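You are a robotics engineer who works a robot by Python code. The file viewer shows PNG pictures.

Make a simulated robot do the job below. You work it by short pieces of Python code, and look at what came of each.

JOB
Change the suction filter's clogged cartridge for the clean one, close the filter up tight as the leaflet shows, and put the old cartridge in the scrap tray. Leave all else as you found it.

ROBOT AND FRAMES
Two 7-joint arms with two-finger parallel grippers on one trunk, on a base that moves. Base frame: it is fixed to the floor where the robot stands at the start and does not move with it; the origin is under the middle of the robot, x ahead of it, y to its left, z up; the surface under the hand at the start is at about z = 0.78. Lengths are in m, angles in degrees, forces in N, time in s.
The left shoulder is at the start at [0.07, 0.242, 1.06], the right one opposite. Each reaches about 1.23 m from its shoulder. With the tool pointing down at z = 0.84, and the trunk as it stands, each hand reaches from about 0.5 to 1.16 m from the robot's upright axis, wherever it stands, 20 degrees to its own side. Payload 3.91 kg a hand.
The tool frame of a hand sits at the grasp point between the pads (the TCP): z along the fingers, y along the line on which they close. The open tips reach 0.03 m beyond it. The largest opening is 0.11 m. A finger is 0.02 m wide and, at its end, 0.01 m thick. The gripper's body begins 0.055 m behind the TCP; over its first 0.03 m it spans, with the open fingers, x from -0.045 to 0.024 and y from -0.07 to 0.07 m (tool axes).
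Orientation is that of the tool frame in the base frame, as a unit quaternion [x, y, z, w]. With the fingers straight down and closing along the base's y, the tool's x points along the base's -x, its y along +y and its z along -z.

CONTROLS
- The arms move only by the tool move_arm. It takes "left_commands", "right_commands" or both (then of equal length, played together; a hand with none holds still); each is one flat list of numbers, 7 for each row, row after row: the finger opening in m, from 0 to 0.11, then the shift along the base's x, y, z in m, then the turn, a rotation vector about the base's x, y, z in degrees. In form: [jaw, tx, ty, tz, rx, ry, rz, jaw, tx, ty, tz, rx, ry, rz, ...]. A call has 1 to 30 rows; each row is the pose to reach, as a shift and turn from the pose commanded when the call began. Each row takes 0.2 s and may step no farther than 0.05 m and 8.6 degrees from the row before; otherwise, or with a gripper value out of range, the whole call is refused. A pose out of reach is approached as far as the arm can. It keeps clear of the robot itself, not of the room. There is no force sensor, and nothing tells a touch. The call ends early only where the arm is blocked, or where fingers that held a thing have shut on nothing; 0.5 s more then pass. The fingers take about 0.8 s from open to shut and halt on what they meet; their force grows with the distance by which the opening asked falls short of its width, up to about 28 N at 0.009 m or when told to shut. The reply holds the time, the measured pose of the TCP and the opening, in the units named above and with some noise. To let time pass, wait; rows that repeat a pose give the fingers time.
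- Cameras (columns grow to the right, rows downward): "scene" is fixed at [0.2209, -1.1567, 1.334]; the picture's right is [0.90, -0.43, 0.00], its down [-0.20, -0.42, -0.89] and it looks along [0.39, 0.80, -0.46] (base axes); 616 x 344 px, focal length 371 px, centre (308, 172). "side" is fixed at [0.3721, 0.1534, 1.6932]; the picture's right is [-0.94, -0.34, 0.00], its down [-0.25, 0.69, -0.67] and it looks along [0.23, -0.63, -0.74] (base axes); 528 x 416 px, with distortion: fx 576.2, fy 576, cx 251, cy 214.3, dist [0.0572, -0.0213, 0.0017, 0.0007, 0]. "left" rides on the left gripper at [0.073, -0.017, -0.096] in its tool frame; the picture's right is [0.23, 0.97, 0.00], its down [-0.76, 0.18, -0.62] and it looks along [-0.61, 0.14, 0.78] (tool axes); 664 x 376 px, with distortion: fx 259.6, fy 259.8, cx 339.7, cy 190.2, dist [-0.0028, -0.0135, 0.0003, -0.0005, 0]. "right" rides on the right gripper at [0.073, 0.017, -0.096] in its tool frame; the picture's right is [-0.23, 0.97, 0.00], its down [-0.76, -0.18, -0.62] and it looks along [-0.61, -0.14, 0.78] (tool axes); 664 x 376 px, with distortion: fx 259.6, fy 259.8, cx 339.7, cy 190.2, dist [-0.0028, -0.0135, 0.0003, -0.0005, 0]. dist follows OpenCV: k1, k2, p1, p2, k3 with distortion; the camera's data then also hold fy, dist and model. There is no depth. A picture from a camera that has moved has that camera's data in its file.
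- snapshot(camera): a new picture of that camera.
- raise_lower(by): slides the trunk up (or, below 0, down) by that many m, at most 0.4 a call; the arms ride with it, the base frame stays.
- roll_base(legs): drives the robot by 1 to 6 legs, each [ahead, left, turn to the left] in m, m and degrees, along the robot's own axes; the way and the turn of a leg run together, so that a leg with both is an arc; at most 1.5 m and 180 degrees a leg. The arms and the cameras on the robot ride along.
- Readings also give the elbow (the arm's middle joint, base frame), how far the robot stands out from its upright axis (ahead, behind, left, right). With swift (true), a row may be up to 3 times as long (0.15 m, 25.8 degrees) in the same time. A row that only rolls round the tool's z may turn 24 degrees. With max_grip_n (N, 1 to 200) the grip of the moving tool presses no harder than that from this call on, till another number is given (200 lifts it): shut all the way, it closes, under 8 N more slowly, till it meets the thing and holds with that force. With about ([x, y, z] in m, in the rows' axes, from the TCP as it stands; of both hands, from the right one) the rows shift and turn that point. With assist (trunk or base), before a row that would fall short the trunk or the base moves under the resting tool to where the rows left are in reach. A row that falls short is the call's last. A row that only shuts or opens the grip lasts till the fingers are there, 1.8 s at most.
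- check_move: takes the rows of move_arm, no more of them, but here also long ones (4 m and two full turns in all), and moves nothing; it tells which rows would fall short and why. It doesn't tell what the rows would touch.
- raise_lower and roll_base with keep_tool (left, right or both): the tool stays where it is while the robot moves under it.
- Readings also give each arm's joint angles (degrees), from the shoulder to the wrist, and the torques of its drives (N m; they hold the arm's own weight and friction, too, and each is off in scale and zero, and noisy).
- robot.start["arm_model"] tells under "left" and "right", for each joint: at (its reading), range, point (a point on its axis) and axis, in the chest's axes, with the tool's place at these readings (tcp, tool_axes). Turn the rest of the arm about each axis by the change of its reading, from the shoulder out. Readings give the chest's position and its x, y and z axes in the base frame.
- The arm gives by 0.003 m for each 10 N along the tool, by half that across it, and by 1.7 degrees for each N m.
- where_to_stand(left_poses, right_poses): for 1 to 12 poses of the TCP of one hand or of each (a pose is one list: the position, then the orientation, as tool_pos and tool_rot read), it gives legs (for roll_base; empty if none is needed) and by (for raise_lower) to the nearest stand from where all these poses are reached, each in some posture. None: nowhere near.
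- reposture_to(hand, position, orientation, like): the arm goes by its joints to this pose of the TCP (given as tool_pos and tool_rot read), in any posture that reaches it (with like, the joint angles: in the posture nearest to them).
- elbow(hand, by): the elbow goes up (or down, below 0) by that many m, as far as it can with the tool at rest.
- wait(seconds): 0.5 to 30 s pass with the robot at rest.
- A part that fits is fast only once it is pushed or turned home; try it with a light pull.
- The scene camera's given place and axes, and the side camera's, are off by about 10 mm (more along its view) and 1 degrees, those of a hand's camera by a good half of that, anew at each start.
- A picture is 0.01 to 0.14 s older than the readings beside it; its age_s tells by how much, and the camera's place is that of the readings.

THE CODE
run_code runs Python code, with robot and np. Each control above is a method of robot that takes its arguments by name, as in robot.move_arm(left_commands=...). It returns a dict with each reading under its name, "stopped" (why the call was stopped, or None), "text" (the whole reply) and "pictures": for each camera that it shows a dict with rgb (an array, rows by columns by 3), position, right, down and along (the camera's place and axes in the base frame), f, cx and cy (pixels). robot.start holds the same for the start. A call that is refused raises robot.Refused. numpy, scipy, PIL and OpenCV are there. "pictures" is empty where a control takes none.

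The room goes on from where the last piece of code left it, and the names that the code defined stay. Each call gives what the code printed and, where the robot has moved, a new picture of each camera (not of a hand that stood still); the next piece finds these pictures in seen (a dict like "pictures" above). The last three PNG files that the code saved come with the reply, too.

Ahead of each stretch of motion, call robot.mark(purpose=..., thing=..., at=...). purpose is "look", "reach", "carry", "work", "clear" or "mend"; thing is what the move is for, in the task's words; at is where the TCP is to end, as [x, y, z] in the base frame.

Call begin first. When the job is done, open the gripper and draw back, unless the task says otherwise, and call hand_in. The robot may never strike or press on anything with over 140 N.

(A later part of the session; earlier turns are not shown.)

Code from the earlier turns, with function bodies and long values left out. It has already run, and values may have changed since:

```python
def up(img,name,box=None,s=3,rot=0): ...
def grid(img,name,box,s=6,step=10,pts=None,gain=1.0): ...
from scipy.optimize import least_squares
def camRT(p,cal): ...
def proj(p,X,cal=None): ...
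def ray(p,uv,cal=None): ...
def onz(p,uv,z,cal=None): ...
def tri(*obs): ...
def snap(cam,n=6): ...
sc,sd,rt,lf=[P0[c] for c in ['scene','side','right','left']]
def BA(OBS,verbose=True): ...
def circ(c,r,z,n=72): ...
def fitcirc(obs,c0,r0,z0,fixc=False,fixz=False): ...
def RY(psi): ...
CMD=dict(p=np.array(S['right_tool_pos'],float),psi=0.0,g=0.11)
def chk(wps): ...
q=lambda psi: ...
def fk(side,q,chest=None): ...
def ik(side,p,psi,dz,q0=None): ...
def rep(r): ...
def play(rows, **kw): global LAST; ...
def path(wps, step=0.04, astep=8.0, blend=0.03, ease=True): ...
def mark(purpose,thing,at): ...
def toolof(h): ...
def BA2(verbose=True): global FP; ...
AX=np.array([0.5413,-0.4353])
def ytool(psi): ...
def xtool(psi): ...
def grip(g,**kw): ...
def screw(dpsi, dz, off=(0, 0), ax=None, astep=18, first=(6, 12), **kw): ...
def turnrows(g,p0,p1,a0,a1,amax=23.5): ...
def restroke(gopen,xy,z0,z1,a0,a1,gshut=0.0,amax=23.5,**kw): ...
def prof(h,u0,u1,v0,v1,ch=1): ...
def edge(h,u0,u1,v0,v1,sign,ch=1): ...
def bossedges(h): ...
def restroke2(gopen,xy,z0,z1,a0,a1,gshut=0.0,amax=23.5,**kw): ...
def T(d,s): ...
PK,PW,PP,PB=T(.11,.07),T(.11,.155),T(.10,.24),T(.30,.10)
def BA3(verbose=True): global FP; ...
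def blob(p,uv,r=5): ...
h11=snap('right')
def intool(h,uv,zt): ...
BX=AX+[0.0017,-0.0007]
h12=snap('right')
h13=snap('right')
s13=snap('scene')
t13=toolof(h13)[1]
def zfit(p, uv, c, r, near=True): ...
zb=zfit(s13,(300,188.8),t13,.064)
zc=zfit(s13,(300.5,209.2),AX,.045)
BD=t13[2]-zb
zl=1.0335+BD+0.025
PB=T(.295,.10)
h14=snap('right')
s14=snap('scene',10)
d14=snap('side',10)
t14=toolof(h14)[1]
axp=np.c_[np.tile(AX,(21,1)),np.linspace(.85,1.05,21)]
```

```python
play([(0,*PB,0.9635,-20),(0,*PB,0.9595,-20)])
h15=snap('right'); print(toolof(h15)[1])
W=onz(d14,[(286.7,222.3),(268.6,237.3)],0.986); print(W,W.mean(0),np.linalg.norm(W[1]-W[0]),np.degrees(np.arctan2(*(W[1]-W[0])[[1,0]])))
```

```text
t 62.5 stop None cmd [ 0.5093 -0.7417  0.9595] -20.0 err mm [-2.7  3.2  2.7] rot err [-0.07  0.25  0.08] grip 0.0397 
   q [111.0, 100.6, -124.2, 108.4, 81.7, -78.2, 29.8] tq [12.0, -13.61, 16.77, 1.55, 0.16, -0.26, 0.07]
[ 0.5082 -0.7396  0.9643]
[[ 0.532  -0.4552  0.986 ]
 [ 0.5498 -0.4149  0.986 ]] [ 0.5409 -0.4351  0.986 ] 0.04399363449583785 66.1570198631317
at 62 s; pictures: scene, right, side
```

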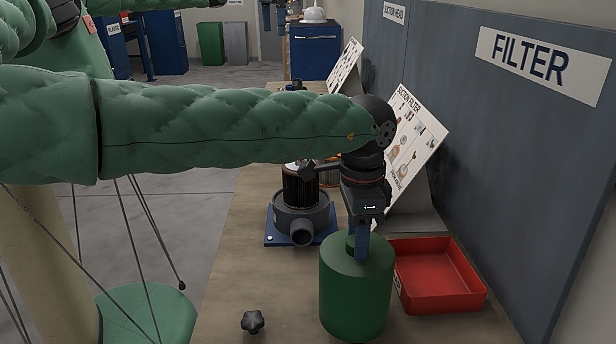

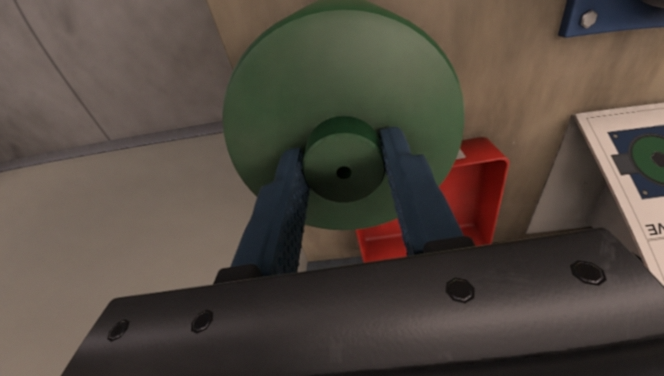

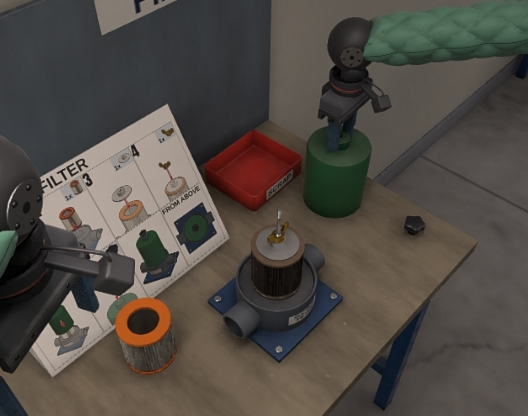

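```python
mark('clear','bowl',(*PB,1.02))
grip(0.06); BPOSE=dict(CMD); h16=snap('right'); print(toolof(h16)[1])
WX=AX+[0.0015,-0.0005]
mark('reach','wing nut',(*AX,1.0))
play(path([(0.06,*PB,1.05,-28),(0.06,*WX,1.13,-110),(0.06,*WX,1.025,-113.8)],step=.045,blend=.05))
h17=snap('right'); s17=snap('scene',10); d17=snap('side',10); print(toolof(h17)[1])
grid(h16['rgb'],'a.png',(270,110,420,240),5,gain=2)
grid(h17['rgb'],'b.png',(260,50,430,225),7,pts=proj(h17,axp),gain=1.3)
grid(s17['rgb'],'c.png',(275,125,325,180),20,step=5,pts=proj(sc,axp),gain=1.2)
```

```text
t 63.1 stop None cmd [ 0.5093 -0.7417  0.9595] -20.0 err mm [-1.   4.1  4.7] rot err [ 0.04  0.23 -0.04] grip 0.0596 
   q [110.9, 100.6, -124.3, 108.3, 81.8, -78.1, 29.7] tq [10.33, -11.43, 16.16, 2.04, 0.13, -0.47, 0.11]
[ 0.5084 -0.7396  0.9635]
t 66.6 stop None cmd [ 0.5428 -0.4358  1.025 ] -113.8 err mm [-0.1  1.6  2. ] rot err [-0.06  0.1   0.23] grip 0.0596 
   q [106.5, 81.4, -119.1, 130.1, 83.1, -78.6, 162.4] tq [25.3, -7.44, 13.7, 1.64, 0.18, -0.38, -0.08]
[ 0.5437 -0.4363  1.0257]
at 67 s; pictures: scene, right, side, a.png, b.png, c.png
```

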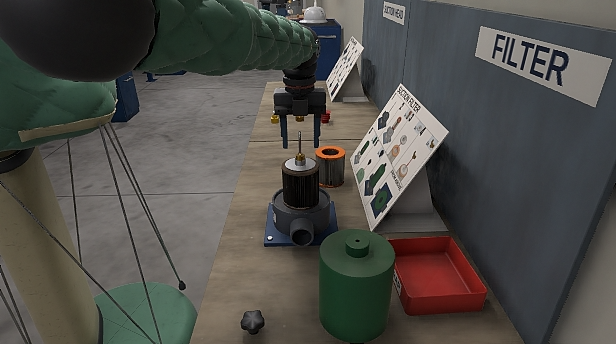

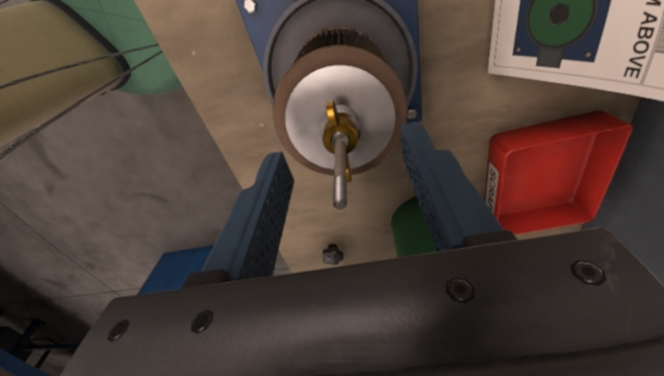

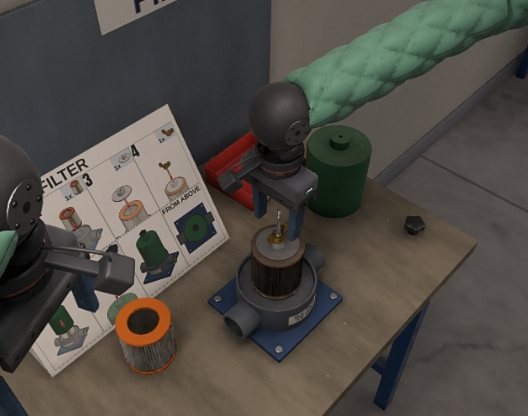

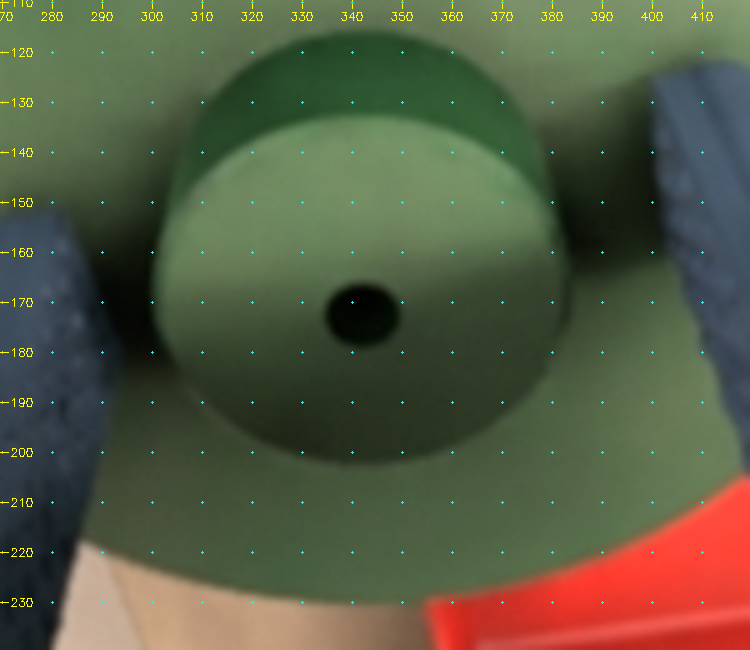

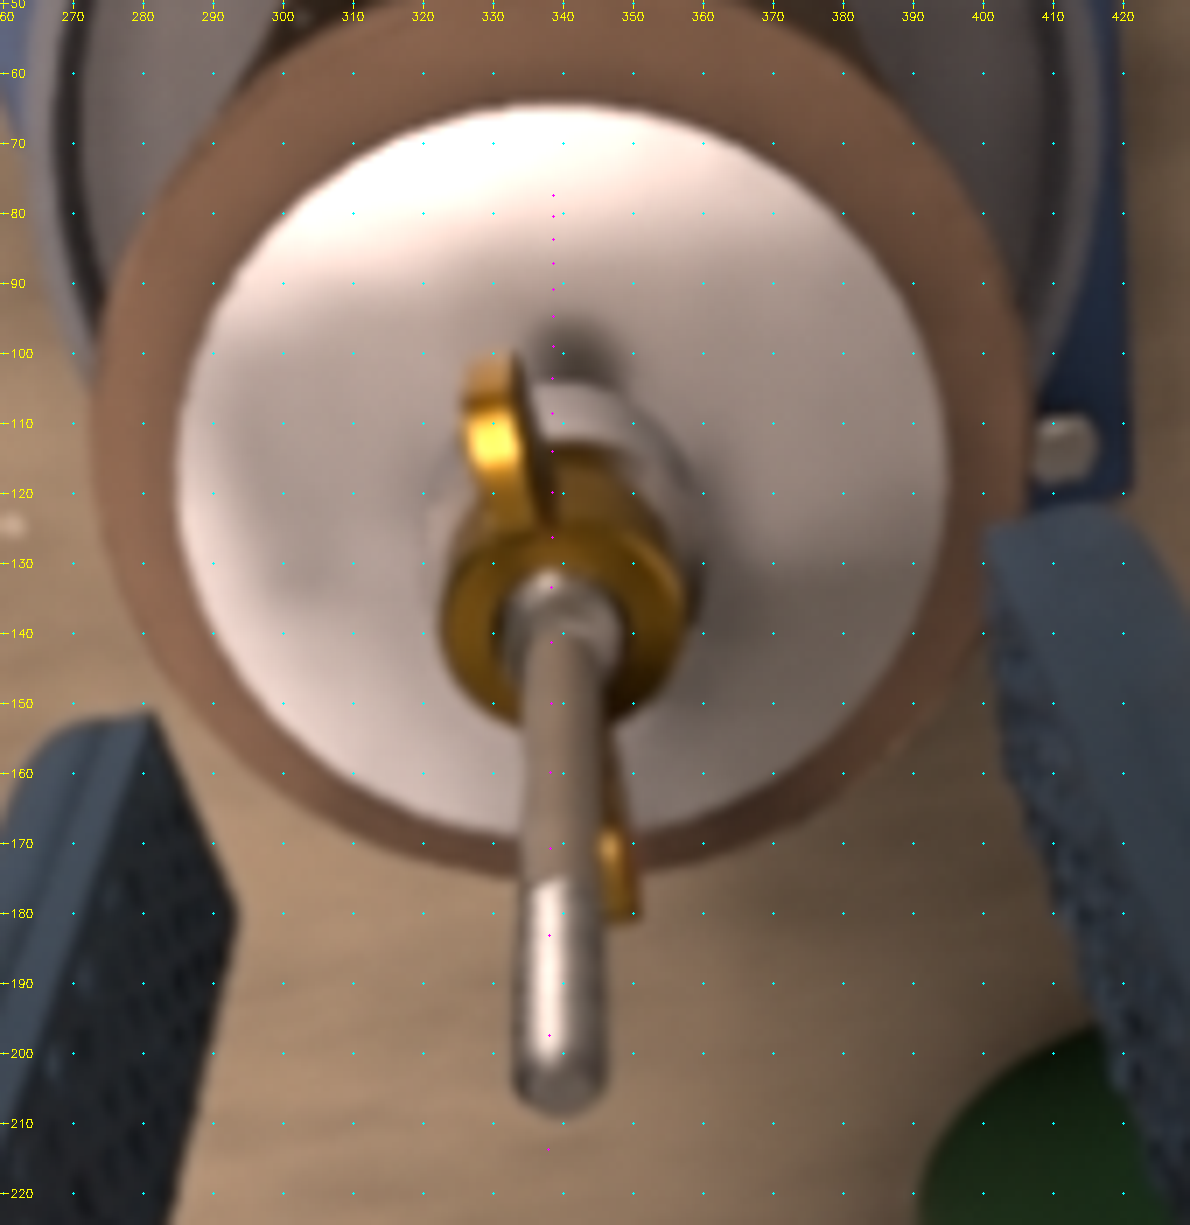

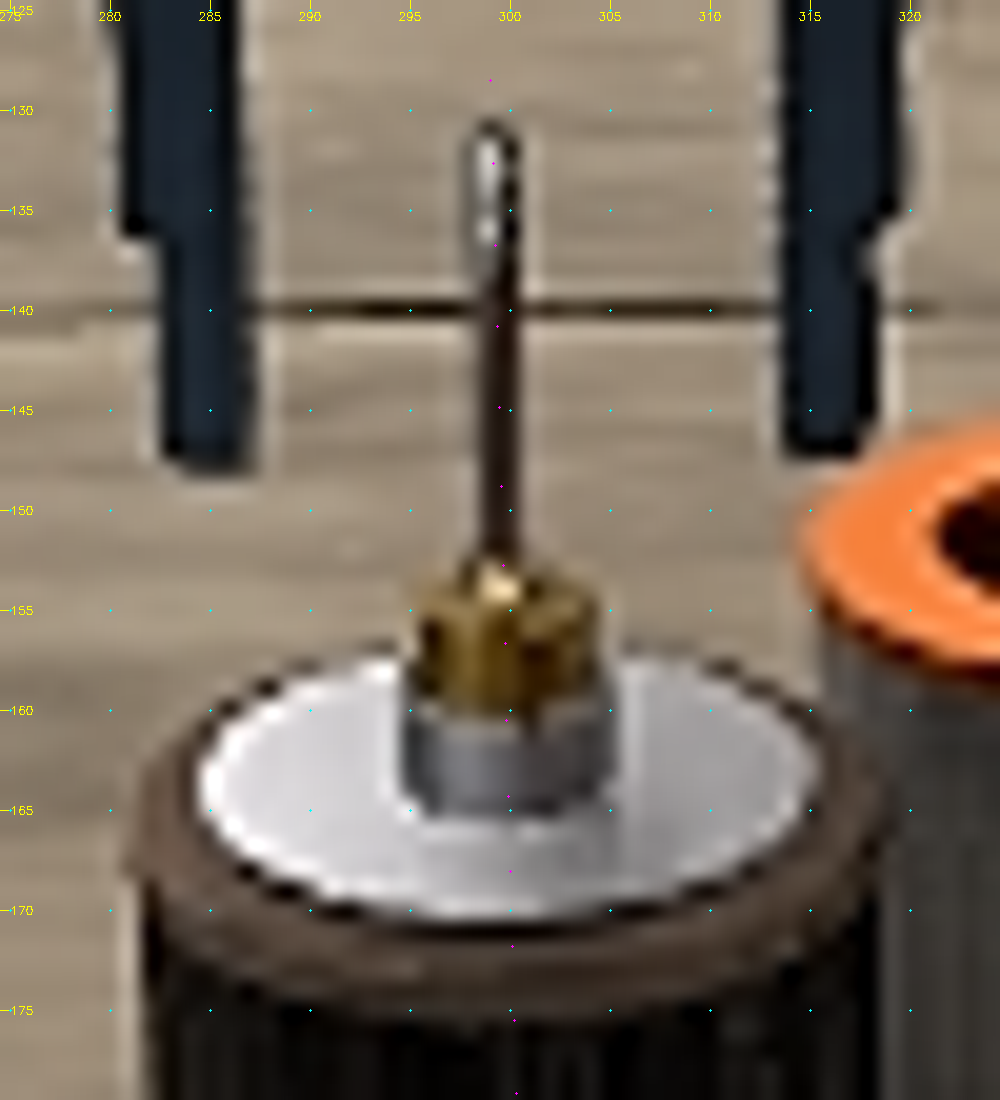

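```python
R17,t17=toolof(h17)
pl=fitcirc([(h17,[(284.7,118),(395,118),(339,64.3),(330,168.6),(300,155.3),(380,154.5),(300,79.5),(380,80.5)]),(s17,[(284.3,163.3),(315.5,163),(299.5,170.6)]),(d14,[(255.3,242),(299.3,242),(277,259.6)])],AX,.036,.953); print('plate',pl)
c=pl[0][:2]
print('hub top',fitcirc([(h17,[(322.3,139),(357.7,138),(340,123.5),(332,152.8),(348,152)])],c,.01,.977,fixc=True))
print('hub bottom',zfit(h17,(340,112.3),c,.010),zfit(h17,(340,112.3),c,.0105),zfit(s17,(299.7,160.6),AX,.01))
print('boss bottom',zfit(h17,(340,104.3),c,.012),zfit(s17,(299.8,165.4),AX,.012))
print('rod top',onz(h17,(339.5,204),1.0335),intool(h17,(339.5,204),t17[2]-1.0335))
W=onz(h17,[(329,108),(347,181.3)],0.983); print(W,W.mean(0),np.linalg.norm(W[1]-W[0]),np.degrees(np.arctan2(*(W[0]-W[1])[[1,0]])))
print(t17,LAST['right_tool_pos'])
def ftips(h,w,t=None):
    R_,t_=toolof(h)
    return np.array([(t_ if t is None else t)+R_@np.array([sx*FP[0]+FP[3],sy*(w/2+FP[2]),FP[1]]) for sx in(-1,1) for sy in(-1,1)])
print(proj(s17,ftips(h17,.0596)))
```

```text
plate (array([ 0.541 , -0.4369,  0.0366,  0.9529]), array([-0.7, -0.2, -0.2, -0.5,  0.5,  0.6, -0.1, -0. ,  0.8, -0.1,  0. ,  0.2, -0.5,  0.3]))
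hub top (array([ 0.541 , 17.5516,  0.0103,  0.9747]), array([-0.1,  0.5, -0.2, -0. , -0.2]))
hub bottom 0.9581568339430281 0.9594049129305402 0.9645502913121152
boss bottom 0.9499242950857392 0.9530845035512081
rod top [ 0.5414 -0.4362  1.0335] [-0.0008 -0.0021 -0.0078]
[[ 0.5501 -0.4159  0.983 ]
 [ 0.5296 -0.4596  0.983 ]] [ 0.5399 -0.4378  0.983 ] 0.0482244994247015 64.93488188001226
[ 0.5437 -0.4363  1.0257] [0.5427, -0.4342, 1.027]
[[287.3633 148.4525]
 [313.9785 147.7888]
 [287.4885 145.2285]
 [313.588  144.583 ]]
at 67 s; pictures: none, as the robot has not moved
```

```python
WX=np.array([0.5413,-0.4359])
play([(0.046,*WX,1.01,-114),(0.038,*WX,0.999,-114),(0.034,*WX,0.9945,-114)])
h18=snap('right'); s18=snap('scene'); print(toolof(h18)[1])
grid(h18['rgb'],'a.png',(270,100,420,270),6,gain=1.3)
grid(s18['rgb'],'c.png',(275,125,325,180),20,step=5,pts=proj(sc,np.vstack([axp,ftips(h18,.034)])),gain=1.2)
```

```text
t 67.4 stop None cmd [ 0.5413 -0.4359  0.9945] -114.0 err mm [-1.7  0.6  1.7] rot err [0.07 0.32 0.08] grip 0.0337 
   q [103.5, 81.0, -120.0, 129.5, 80.7, -76.0, 163.1] tq [25.25, -5.55, 13.69, 2.03, 0.2, -0.3, -0.14]
[ 0.5401 -0.436   0.9959]
at 67 s; pictures: scene, right, side, a.png, c.png
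```

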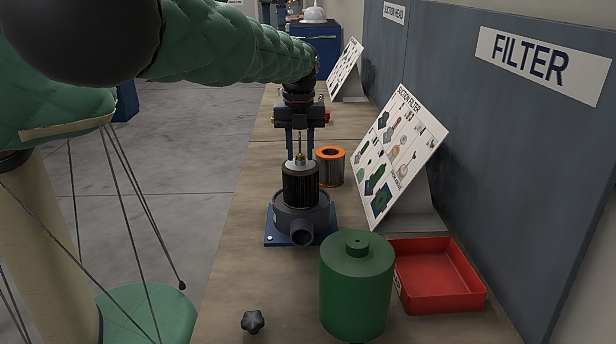

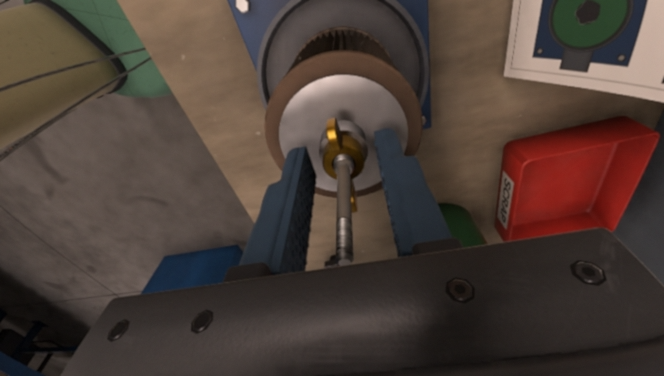

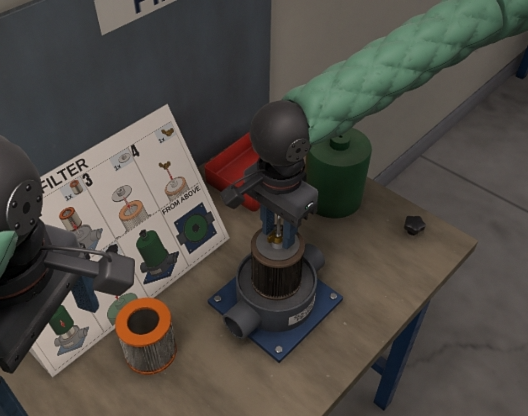

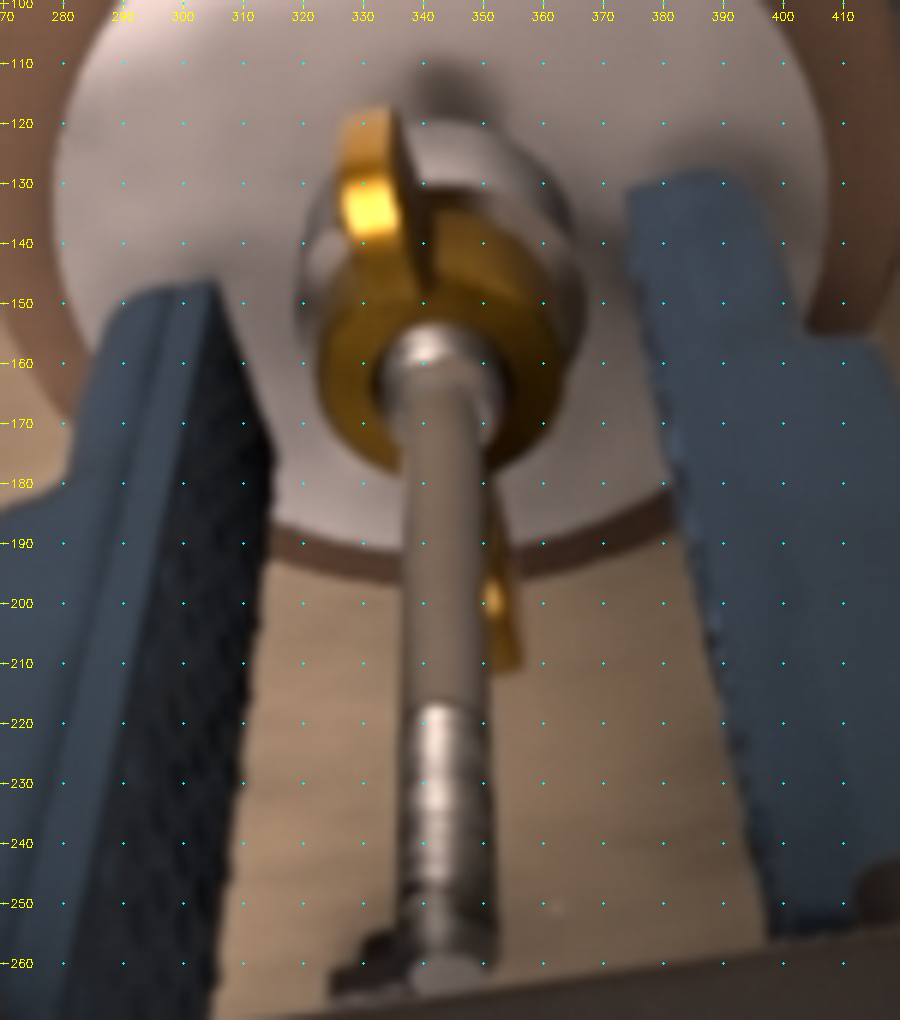

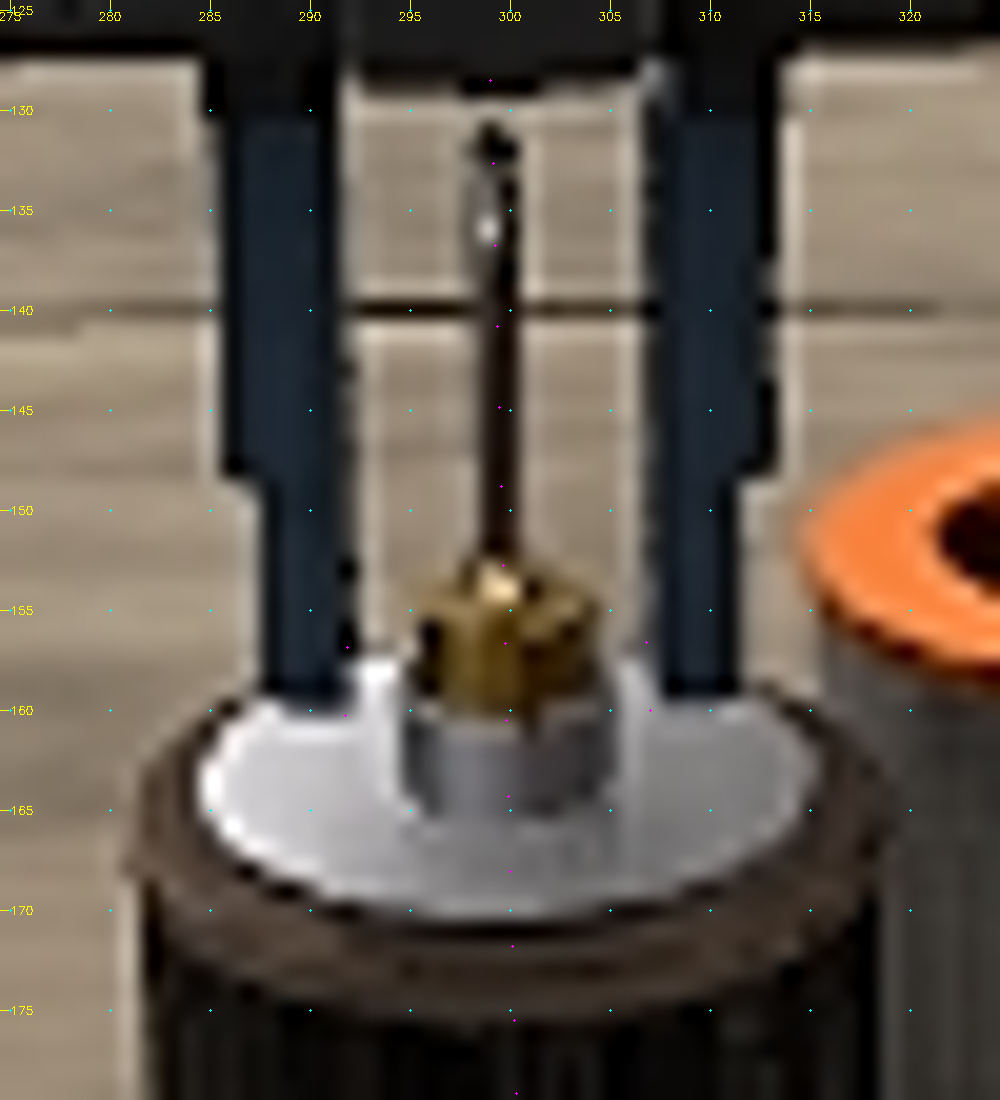

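```python
r=grip(0.0); h19=snap('right'); print(toolof(h19)[1])
assert r['right_grip_width']<0.0225
mark('work','wing nut: unscrew',(*AX,0.998))
screw(324,0.002,astep=22,first=(8,14))
h20=snap('right'); s20=snap('scene'); print(toolof(h20)[1])
grid(h19['rgb'],'a.png',(270,60,420,270),5,gain=1.3)
grid(h20['rgb'],'b.png',(270,60,420,270),5,gain=1.3)
```

```text
t 68.2 stop None cmd [ 0.5413 -0.4359  0.9945] -114.0 err mm [-1.9  0.2  2. ] rot err [-0.1  -0.06 -0.08] grip 0.02 
   q [103.5, 81.1, -119.9, 129.6, 80.4, -75.9, 163.2] tq [24.38, -6.07, 13.1, 3.84, 0.5, 0.28, 0.14]
[ 0.5406 -0.4375  0.9958]
t 71.8 stop None cmd [ 0.5413 -0.4359  0.9965] 210.0 err mm [-0.1  1.3  1.9] rot err [-0.22 -0.06  0.02] grip 0.0186 
   q [111.3, 80.3, -128.1, 129.8, 80.9, -74.5, -160.4] tq [29.05, -8.72, 16.25, 3.26, 0.34, -0.59, -0.01]
[ 0.5395 -0.4355  0.9975]
at 72 s; pictures: scene, right, side, a.png, b.png
```

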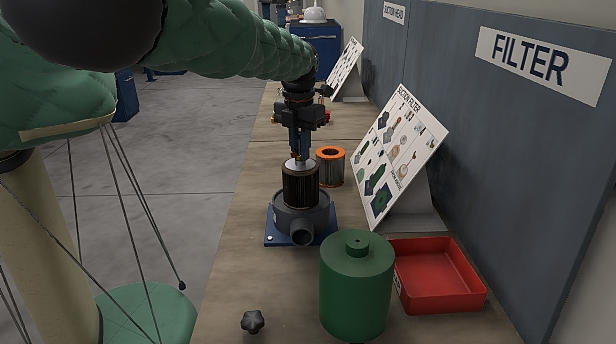

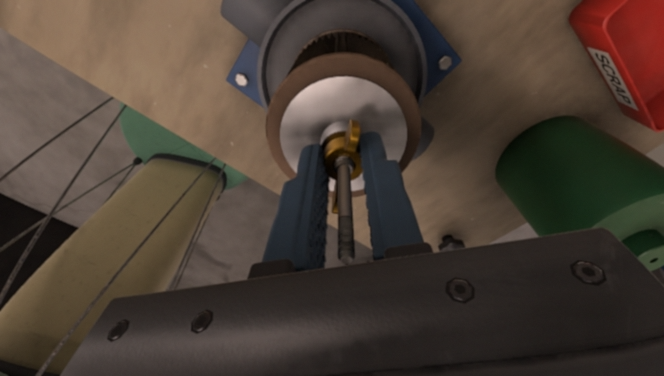

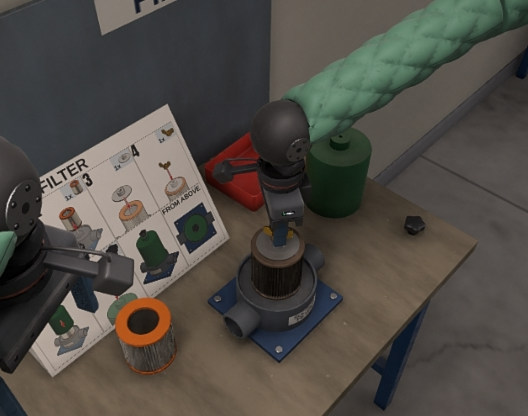

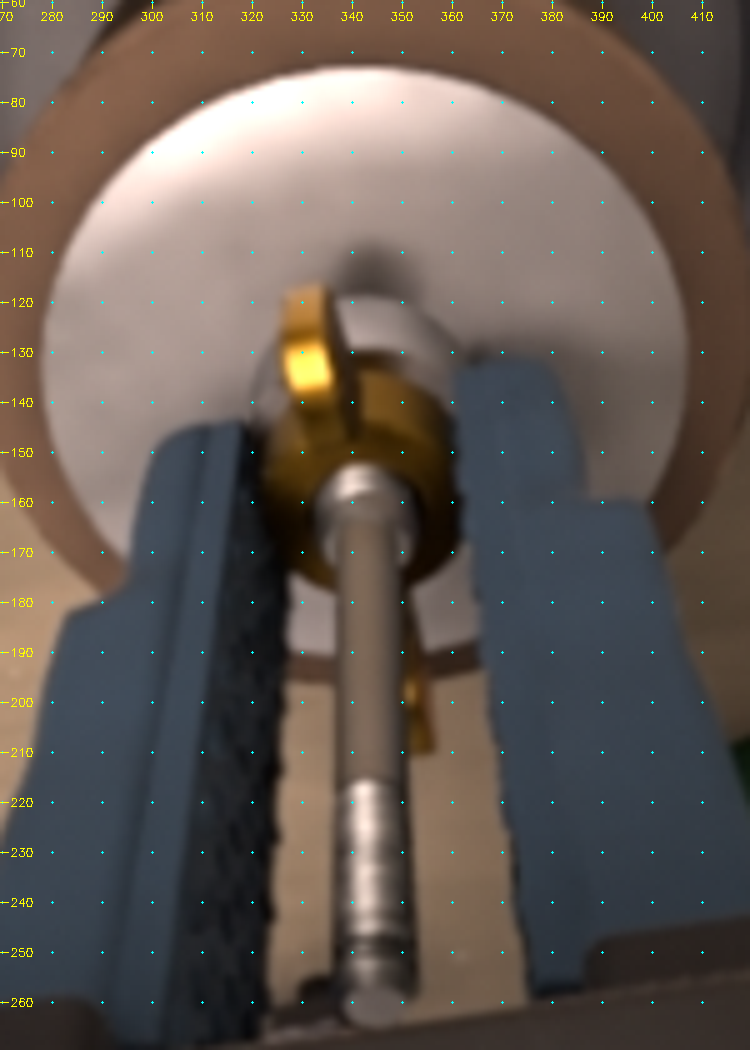

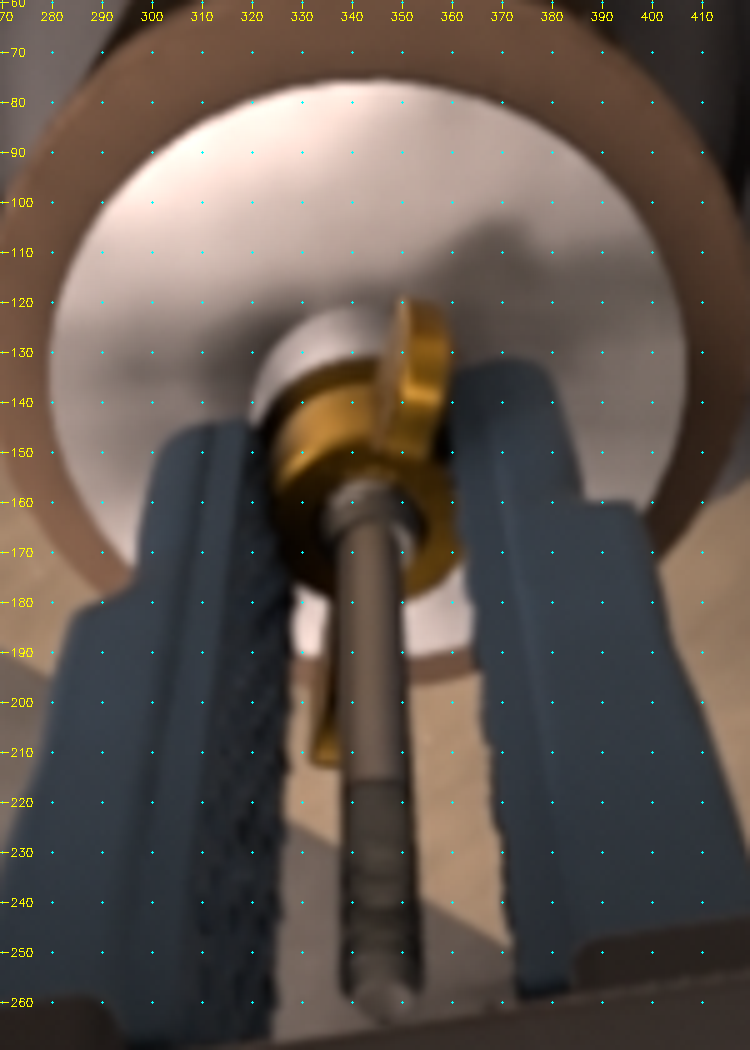

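```python
from scipy.ndimage import map_coordinates, gaussian_filter1d
def projtool(h,Pt):
    R_,t_=toolof(h); return proj(h,t_+np.atleast_2d(Pt)@R_.T)
def ringfit(h,c,r,chan,angs,w=0.004,sign=-1,fixr=True,fixz=False):
    # circle in the tool frame, centre c (x,y,z), from radial edges
    img=chan(h['rgb']); c=np.array(c,float)
    for it in range(2):
        uv=[]; rr=np.linspace(r-w,r+w,81)
        for a in np.radians(angs):
            p=projtool(h,np.c_[c[0]+rr*np.cos(a),c[1]+rr*np.sin(a),np.full(81,c[2])])
            f=gaussian_filter1d(map_coordinates(img,[p[:,1],p[:,0]],order=1,mode='nearest'),3,order=1)*sign
            uv.append(p[5+np.argmax(f[5:-5])])
        def res(v):
            Q=intool(h,uv,c[2] if fixz else v[2]); return (np.linalg.norm(Q[:,:2]-v[:2],axis=1)-(r if fixr else v[3]))*1000
        s=least_squares(res,np.r_[c,r],x_scale=.01,loss='cauchy',f_scale=.2)
        c=np.r_[s.x[:2],c[2] if fixz else s.x[2]]; w=min(w,.002)
        if not fixr: r=s.x[3]
    return np.r_[c,r,np.median(abs(s.fun))/1000]
blue=lambda a:a[...,2]/(a[...,0]+10)
PA=np.r_[np.arange(-66,67,6)]
def platepos(h,z=0.044): return ringfit(h,(0,0,z),.0366,lambda a:a[...,2],PA)
def wingang(h):
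    a=h['rgb']; m=(a[...,2]<0.5*a[...,0])&(a[...,0]>35); m[:100]=0; m[225:]=0; m[:,:315]=0; m[:,372:]=0
    v,u=np.nonzero(m); Q=intool(h,np.c_[u,v],0.017); Q=Q[:,:2]-[0,-0.0008]; k=(np.linalg.norm(Q,axis=1)>0.021)&(Q[:,0]>0)
    return np.degrees(np.arctan2(Q[k,1].mean(),Q[k,0].mean()))
for h in (h18,h19,h20): print(platepos(h)*1000,wingang(h))
a,b=restroke2(0.058,WX,0.9958,0.9993,2,210)
for h in (a,b): print(platepos(h)*1000,wingang(h))
grid(a['rgb'],'a.png',(270,60,420,270),4,gain=1.3)
grid(b['rgb'],'b.png',(270,60,420,270),4,gain=1.3)
```

```text
[-0.4993 -0.1361 45.5187 36.6     0.0414] 1.8933819070081583
[ 0.028  -0.2395 45.377  36.6     0.05  ] 1.7698526295023989
[-1.6358 -0.2555 47.0346 36.6     0.0262] 28.018114257404573
t 75.4 stop None cmd [ 0.5413 -0.4359  0.9958] 2.0 err mm [-1.9  0.5  3.4] rot err [ 0.   -0.11 -0.05] grip 0.0197 
   q [107.9, 80.8, -124.5, 129.7, 80.7, -75.1, 47.5] tq [24.83, -7.58, 15.25, 0.73, -0.3, -0.15, 0.06]
[ 0.5404 -0.436   0.9985]
t 77.7 stop None cmd [ 0.5413 -0.4359  0.9993] 210.0 err mm [-0.3  2.1  0.3] rot err [-0.   -0.    0.16] grip 0.0197 
   q [111.6, 80.3, -128.1, 129.9, 81.2, -74.8, -160.6] tq [30.67, -12.1, 18.34, 4.42, 0.41, 0.18, 0.14]
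[ 0.5403 -0.4356  1.0001]
[-1.4938 -0.1797 47.1518 36.6     0.0218] -2.5427884681626938
[-1.6579 -0.2141 48.532  36.6     0.0518] -1.4495556112318702
at 78 s; pictures: scene, side, a.png, b.png
```

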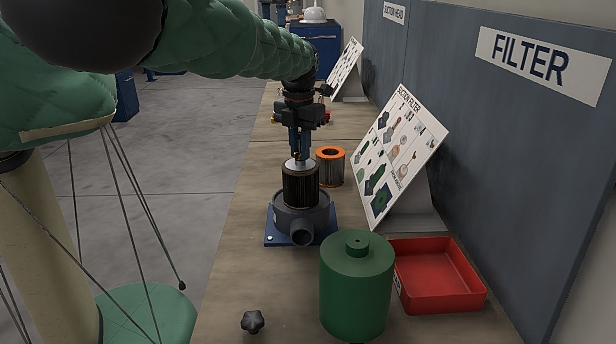

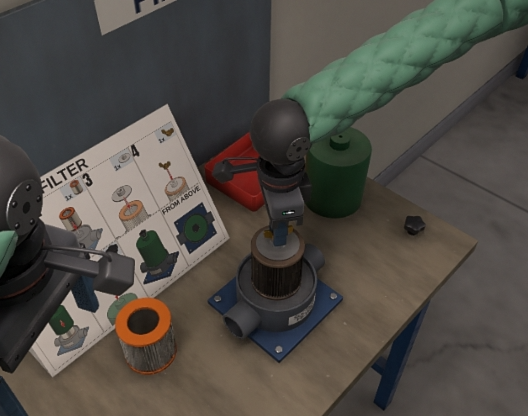

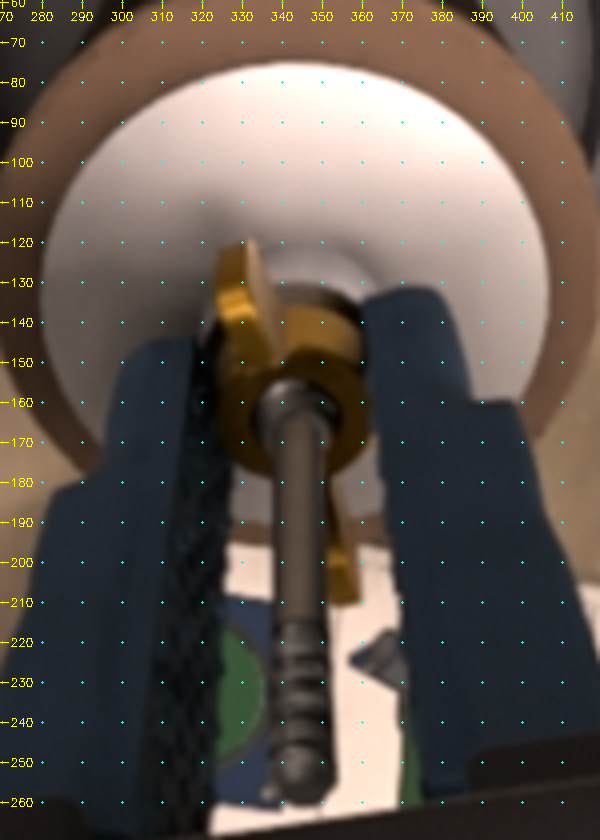

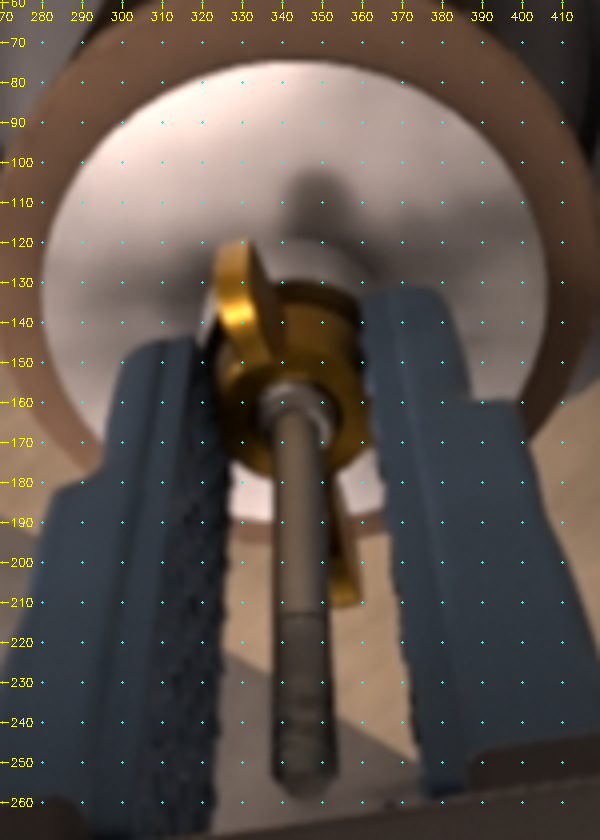

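```python
z0=0.9967; NW=506; wa=wingang(b)
WX=np.array([0.5418,-0.4359])
for i in range(7):
    a0=CMD['psi']-wa-180
    a,b=restroke2(0.058,WX,z0,z0+0.0037,a0,210)
    pa,pb=platepos(a,.047)*1000,platepos(b,.048)*1000; wa=wingang(b); NW+=210-a0; z0+=0.00075
    print('>>',NW,pa[:3],pb[:3],wingang(a),wa)
    if pb[2]-pa[2]>2.5 or abs(wa)>12: break
grid(a['rgb'],'a.png',(270,60,420,270),4,gain=1.3)
grid(b['rgb'],'b.png',(270,60,420,270),4,gain=1.3)
s_=snap('scene'); grid(s_['rgb'],'c.png',(275,125,325,180),16,step=5,pts=proj(sc,axp),gain=1.2)
```

```text
t 81.0 stop None cmd [ 0.5418 -0.4359  0.9967] 31.4 err mm [-0.7  2.   2.7] rot err [ 0.25 -0.05 -0.13] grip 0.0197 
   q [107.1, 80.9, -123.3, 129.6, 81.1, -75.4, 17.9] tq [25.03, -6.4, 13.62, 2.22, 0.17, -0.84, -0.09]
[ 0.5418 -0.4348  0.9986]
t 83.0 stop None cmd [ 0.5418 -0.4359  1.0004] 210.0 err mm [-2.   0.5 -1.5] rot err [-0.01  0.47  0.02] grip 0.0197 
   q [110.3, 80.4, -126.9, 129.7, 81.4, -75.0, -160.7] tq [30.3, -10.45, 17.96, 2.83, -0.05, 0.48, 0.09]
[ 0.5397 -0.4353  0.9999]
>> 684.5504443887681 [-0.009  -0.1825 47.3861] [-0.156  -0.1151 49.3144] -2.131560343968623 -0.4155989586359612
t 86.6 stop None cmd [ 0.5418 -0.4359  0.9974] 30.4 err mm [-1.7  1.5  2.3] rot err [ 0.11  0.03 -0.15] grip 0.0197 
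   q [108.6, 80.7, -124.6, 129.6, 81.5, -75.4, 18.8] tq [26.18, -9.02, 14.81, 0.72, -0.44, -0.17, -0.01]
[ 0.5412 -0.4348  0.9984]
t 88.6 stop None cmd [ 0.5418 -0.4359  1.0012] 210.0 err mm [-2.3  0.1 -1.1] rot err [-0.09  0.33  0.02] grip 0.0197 
   q [110.5, 80.4, -126.8, 129.7, 81.6, -75.4, -160.8] tq [31.64, -10.12, 18.44, 1.32, -0.53, 0.59, 0.06]
[ 0.5389 -0.435   1.0011]
>> 864.1348454301321 [-0.2329 -0.1392 49.1404] [-0.2094 -0.2405 50.0267] -1.800654291830547 -0.18858373336478568
t 92.2 stop None cmd [ 0.5418 -0.4359  0.9982] 30.2 err mm [-1.4  1.6  1.5] rot err [ 0.14 -0.08 -0.17] grip 0.0197 
   q [108.2, 80.9, -124.3, 129.7, 81.2, -75.3, 19.0] tq [25.13, -7.05, 14.36, 1.49, -0.25, -0.25, -0.13]
[ 0.542  -0.4352  1.001 ]
t 94.2 stop None cmd [ 0.5418 -0.4359  1.0019] 210.0 err mm [-0.3  0.6  0.7] rot err [-0.12  0.44  0.02] grip 0.0197 
   q [110.4, 80.4, -126.7, 129.7, 81.6, -75.5, -160.7] tq [30.83, -10.73, 18.68, 2.99, -0.05, 0.6, 0.02]
[ 0.5406 -0.4354  1.0026]
>> 1043.9462616967674 [-0.2541 -0.196  49.7556] [-0.326  -0.195  50.8788] -2.1082013756612477 -0.2919668991569093
t 97.8 stop None cmd [ 0.5418 -0.4359  0.999 ] 30.3 err mm [-0.2  1.4  2.8] rot err [ 0.28 -0.16 -0.16] grip 0.0197 
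   q [107.7, 81.0, -123.7, 129.7, 81.2, -75.4, 18.9] tq [23.23, -7.02, 12.69, -0.11, -0.25, -0.82, -0.08]
[ 0.5414 -0.4341  1.0027]
t 100.1 stop None cmd [ 0.5418 -0.4359  1.0026] 210.0 err mm [-1.9  0.5  3.9] rot err [-0.03  0.11  0.38] grip 0.0197 
   q [111.7, 80.6, -127.4, 129.9, 81.9, -75.4, -161.2] tq [26.44, -10.65, 14.71, 1.24, 0.05, 0.4, 0.02]
[ 0.5399 -0.4349  1.0058]
>> 1223.6542947976104 [ 0.1776 -0.0869 51.1473] [-0.7559 -0.0773 54.8046] -2.2360151506639627 -0.34268717315398134
at 100 s; pictures: scene, right, side, a.png, b.png, c.png
```

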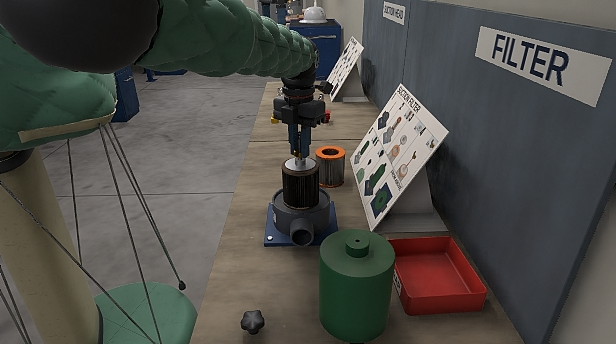

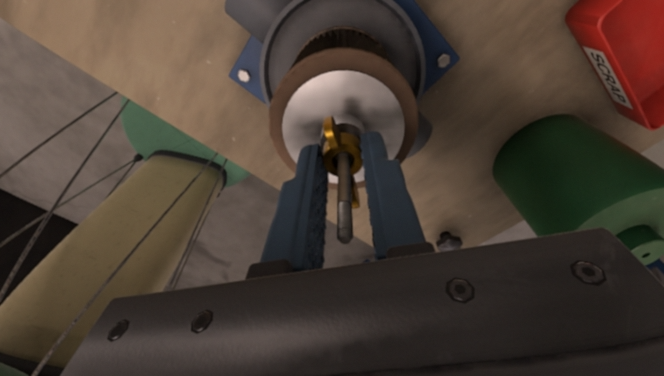

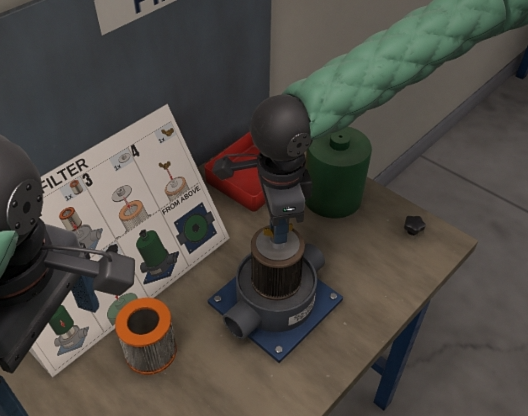

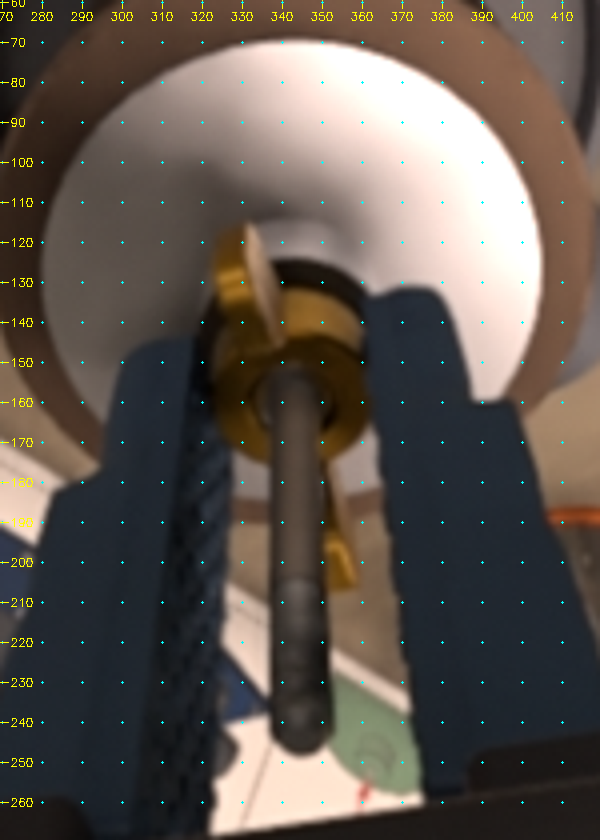

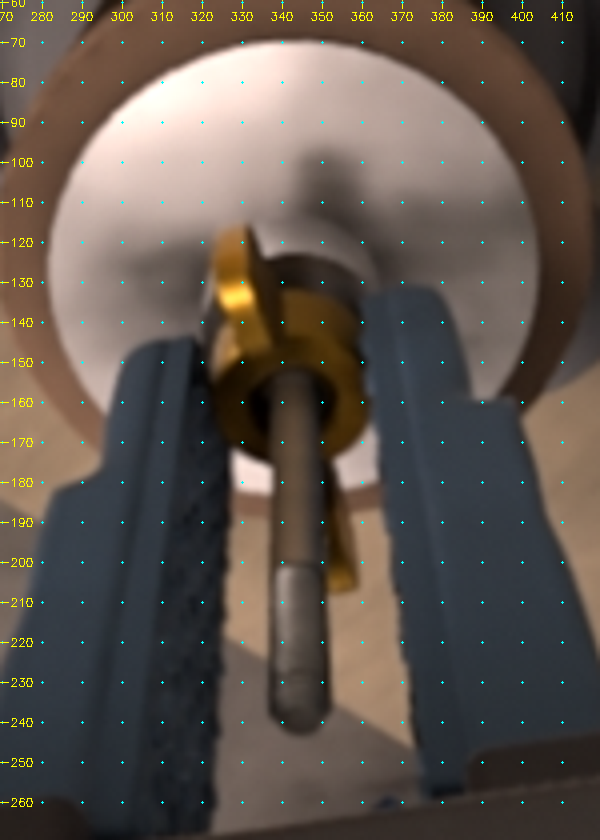

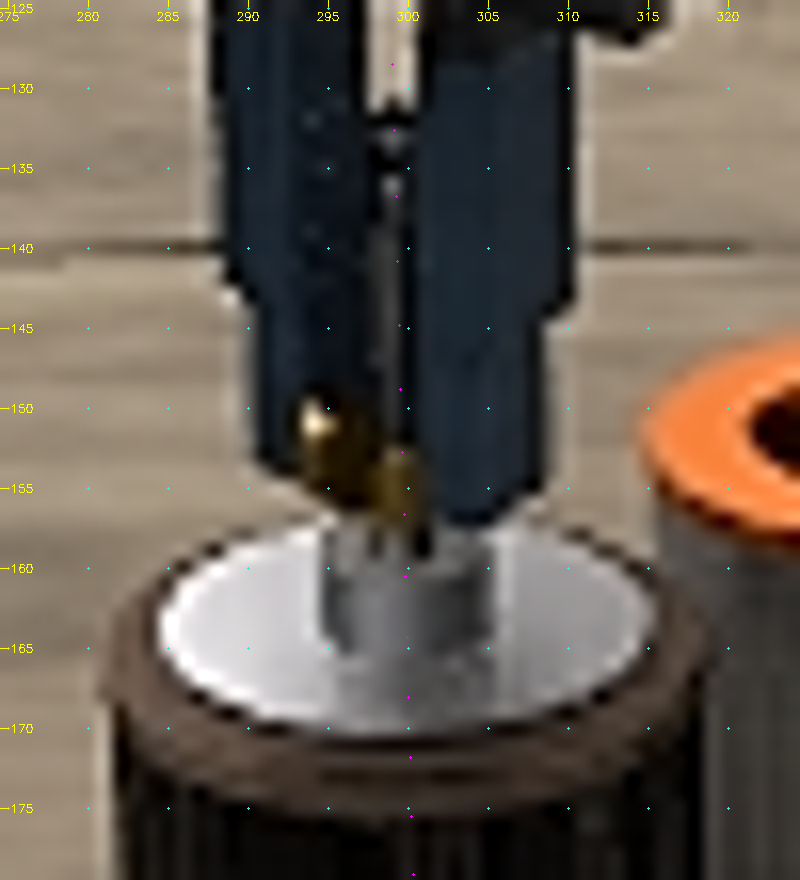

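```python
hW=b; hWa=a
mark('carry','wing nut: set aside on the bench',(*PW,0.813))
rows=[(0,*WX,z,210) for z in (1.007,1.017,1.032,1.05,1.07)]
sv=dict(CMD); CMD.update(p=np.array([*WX,1.07]))
rows+=path([(0,*WX,1.13,208),(0,*(AX+0.6*(PW-AX)),1.09,178),(0,*PW,0.93,130),(0,*PW,0.820,125)],step=.045,blend=.04)
CMD.update(sv); play(rows)
h21=snap('right');s21=snap('scene');d21=snap('side'); t21=toolof(h21)[1]; print(t21)
pts=np.vstack([circ(t21,.01,t21[2]-.034,24),circ(t21,.01,.78,24)])
for n,p in (('a.png',s21),('b.png',d21)):
    u,v=proj(p,t21-[0,0,.03])[0].astype(int); grid(p['rgb'],n,(u-25,v-25,u+25,v+20),16,step=5,pts=proj(p,pts),gain=1.8)
grid(h21['rgb'],'c.png',(270,60,420,270),4,gain=1.8)
```

```text
t 104.3 stop None cmd [ 0.3623 -0.6166  0.82  ] 125.0 err mm [-2.   1.9  2.7] rot err [ 0.41  0.04 -0.18] grip 0.0197 
   q [95.4, 105.6, -132.5, 124.7, 65.2, -60.8, -98.8] tq [1.13, -1.18, 12.06, 5.58, 0.14, -0.53, -0.14]
[ 0.3607 -0.615   0.8225]
at 104 s; pictures: scene, right, side, a.png, b.png, c.png
```

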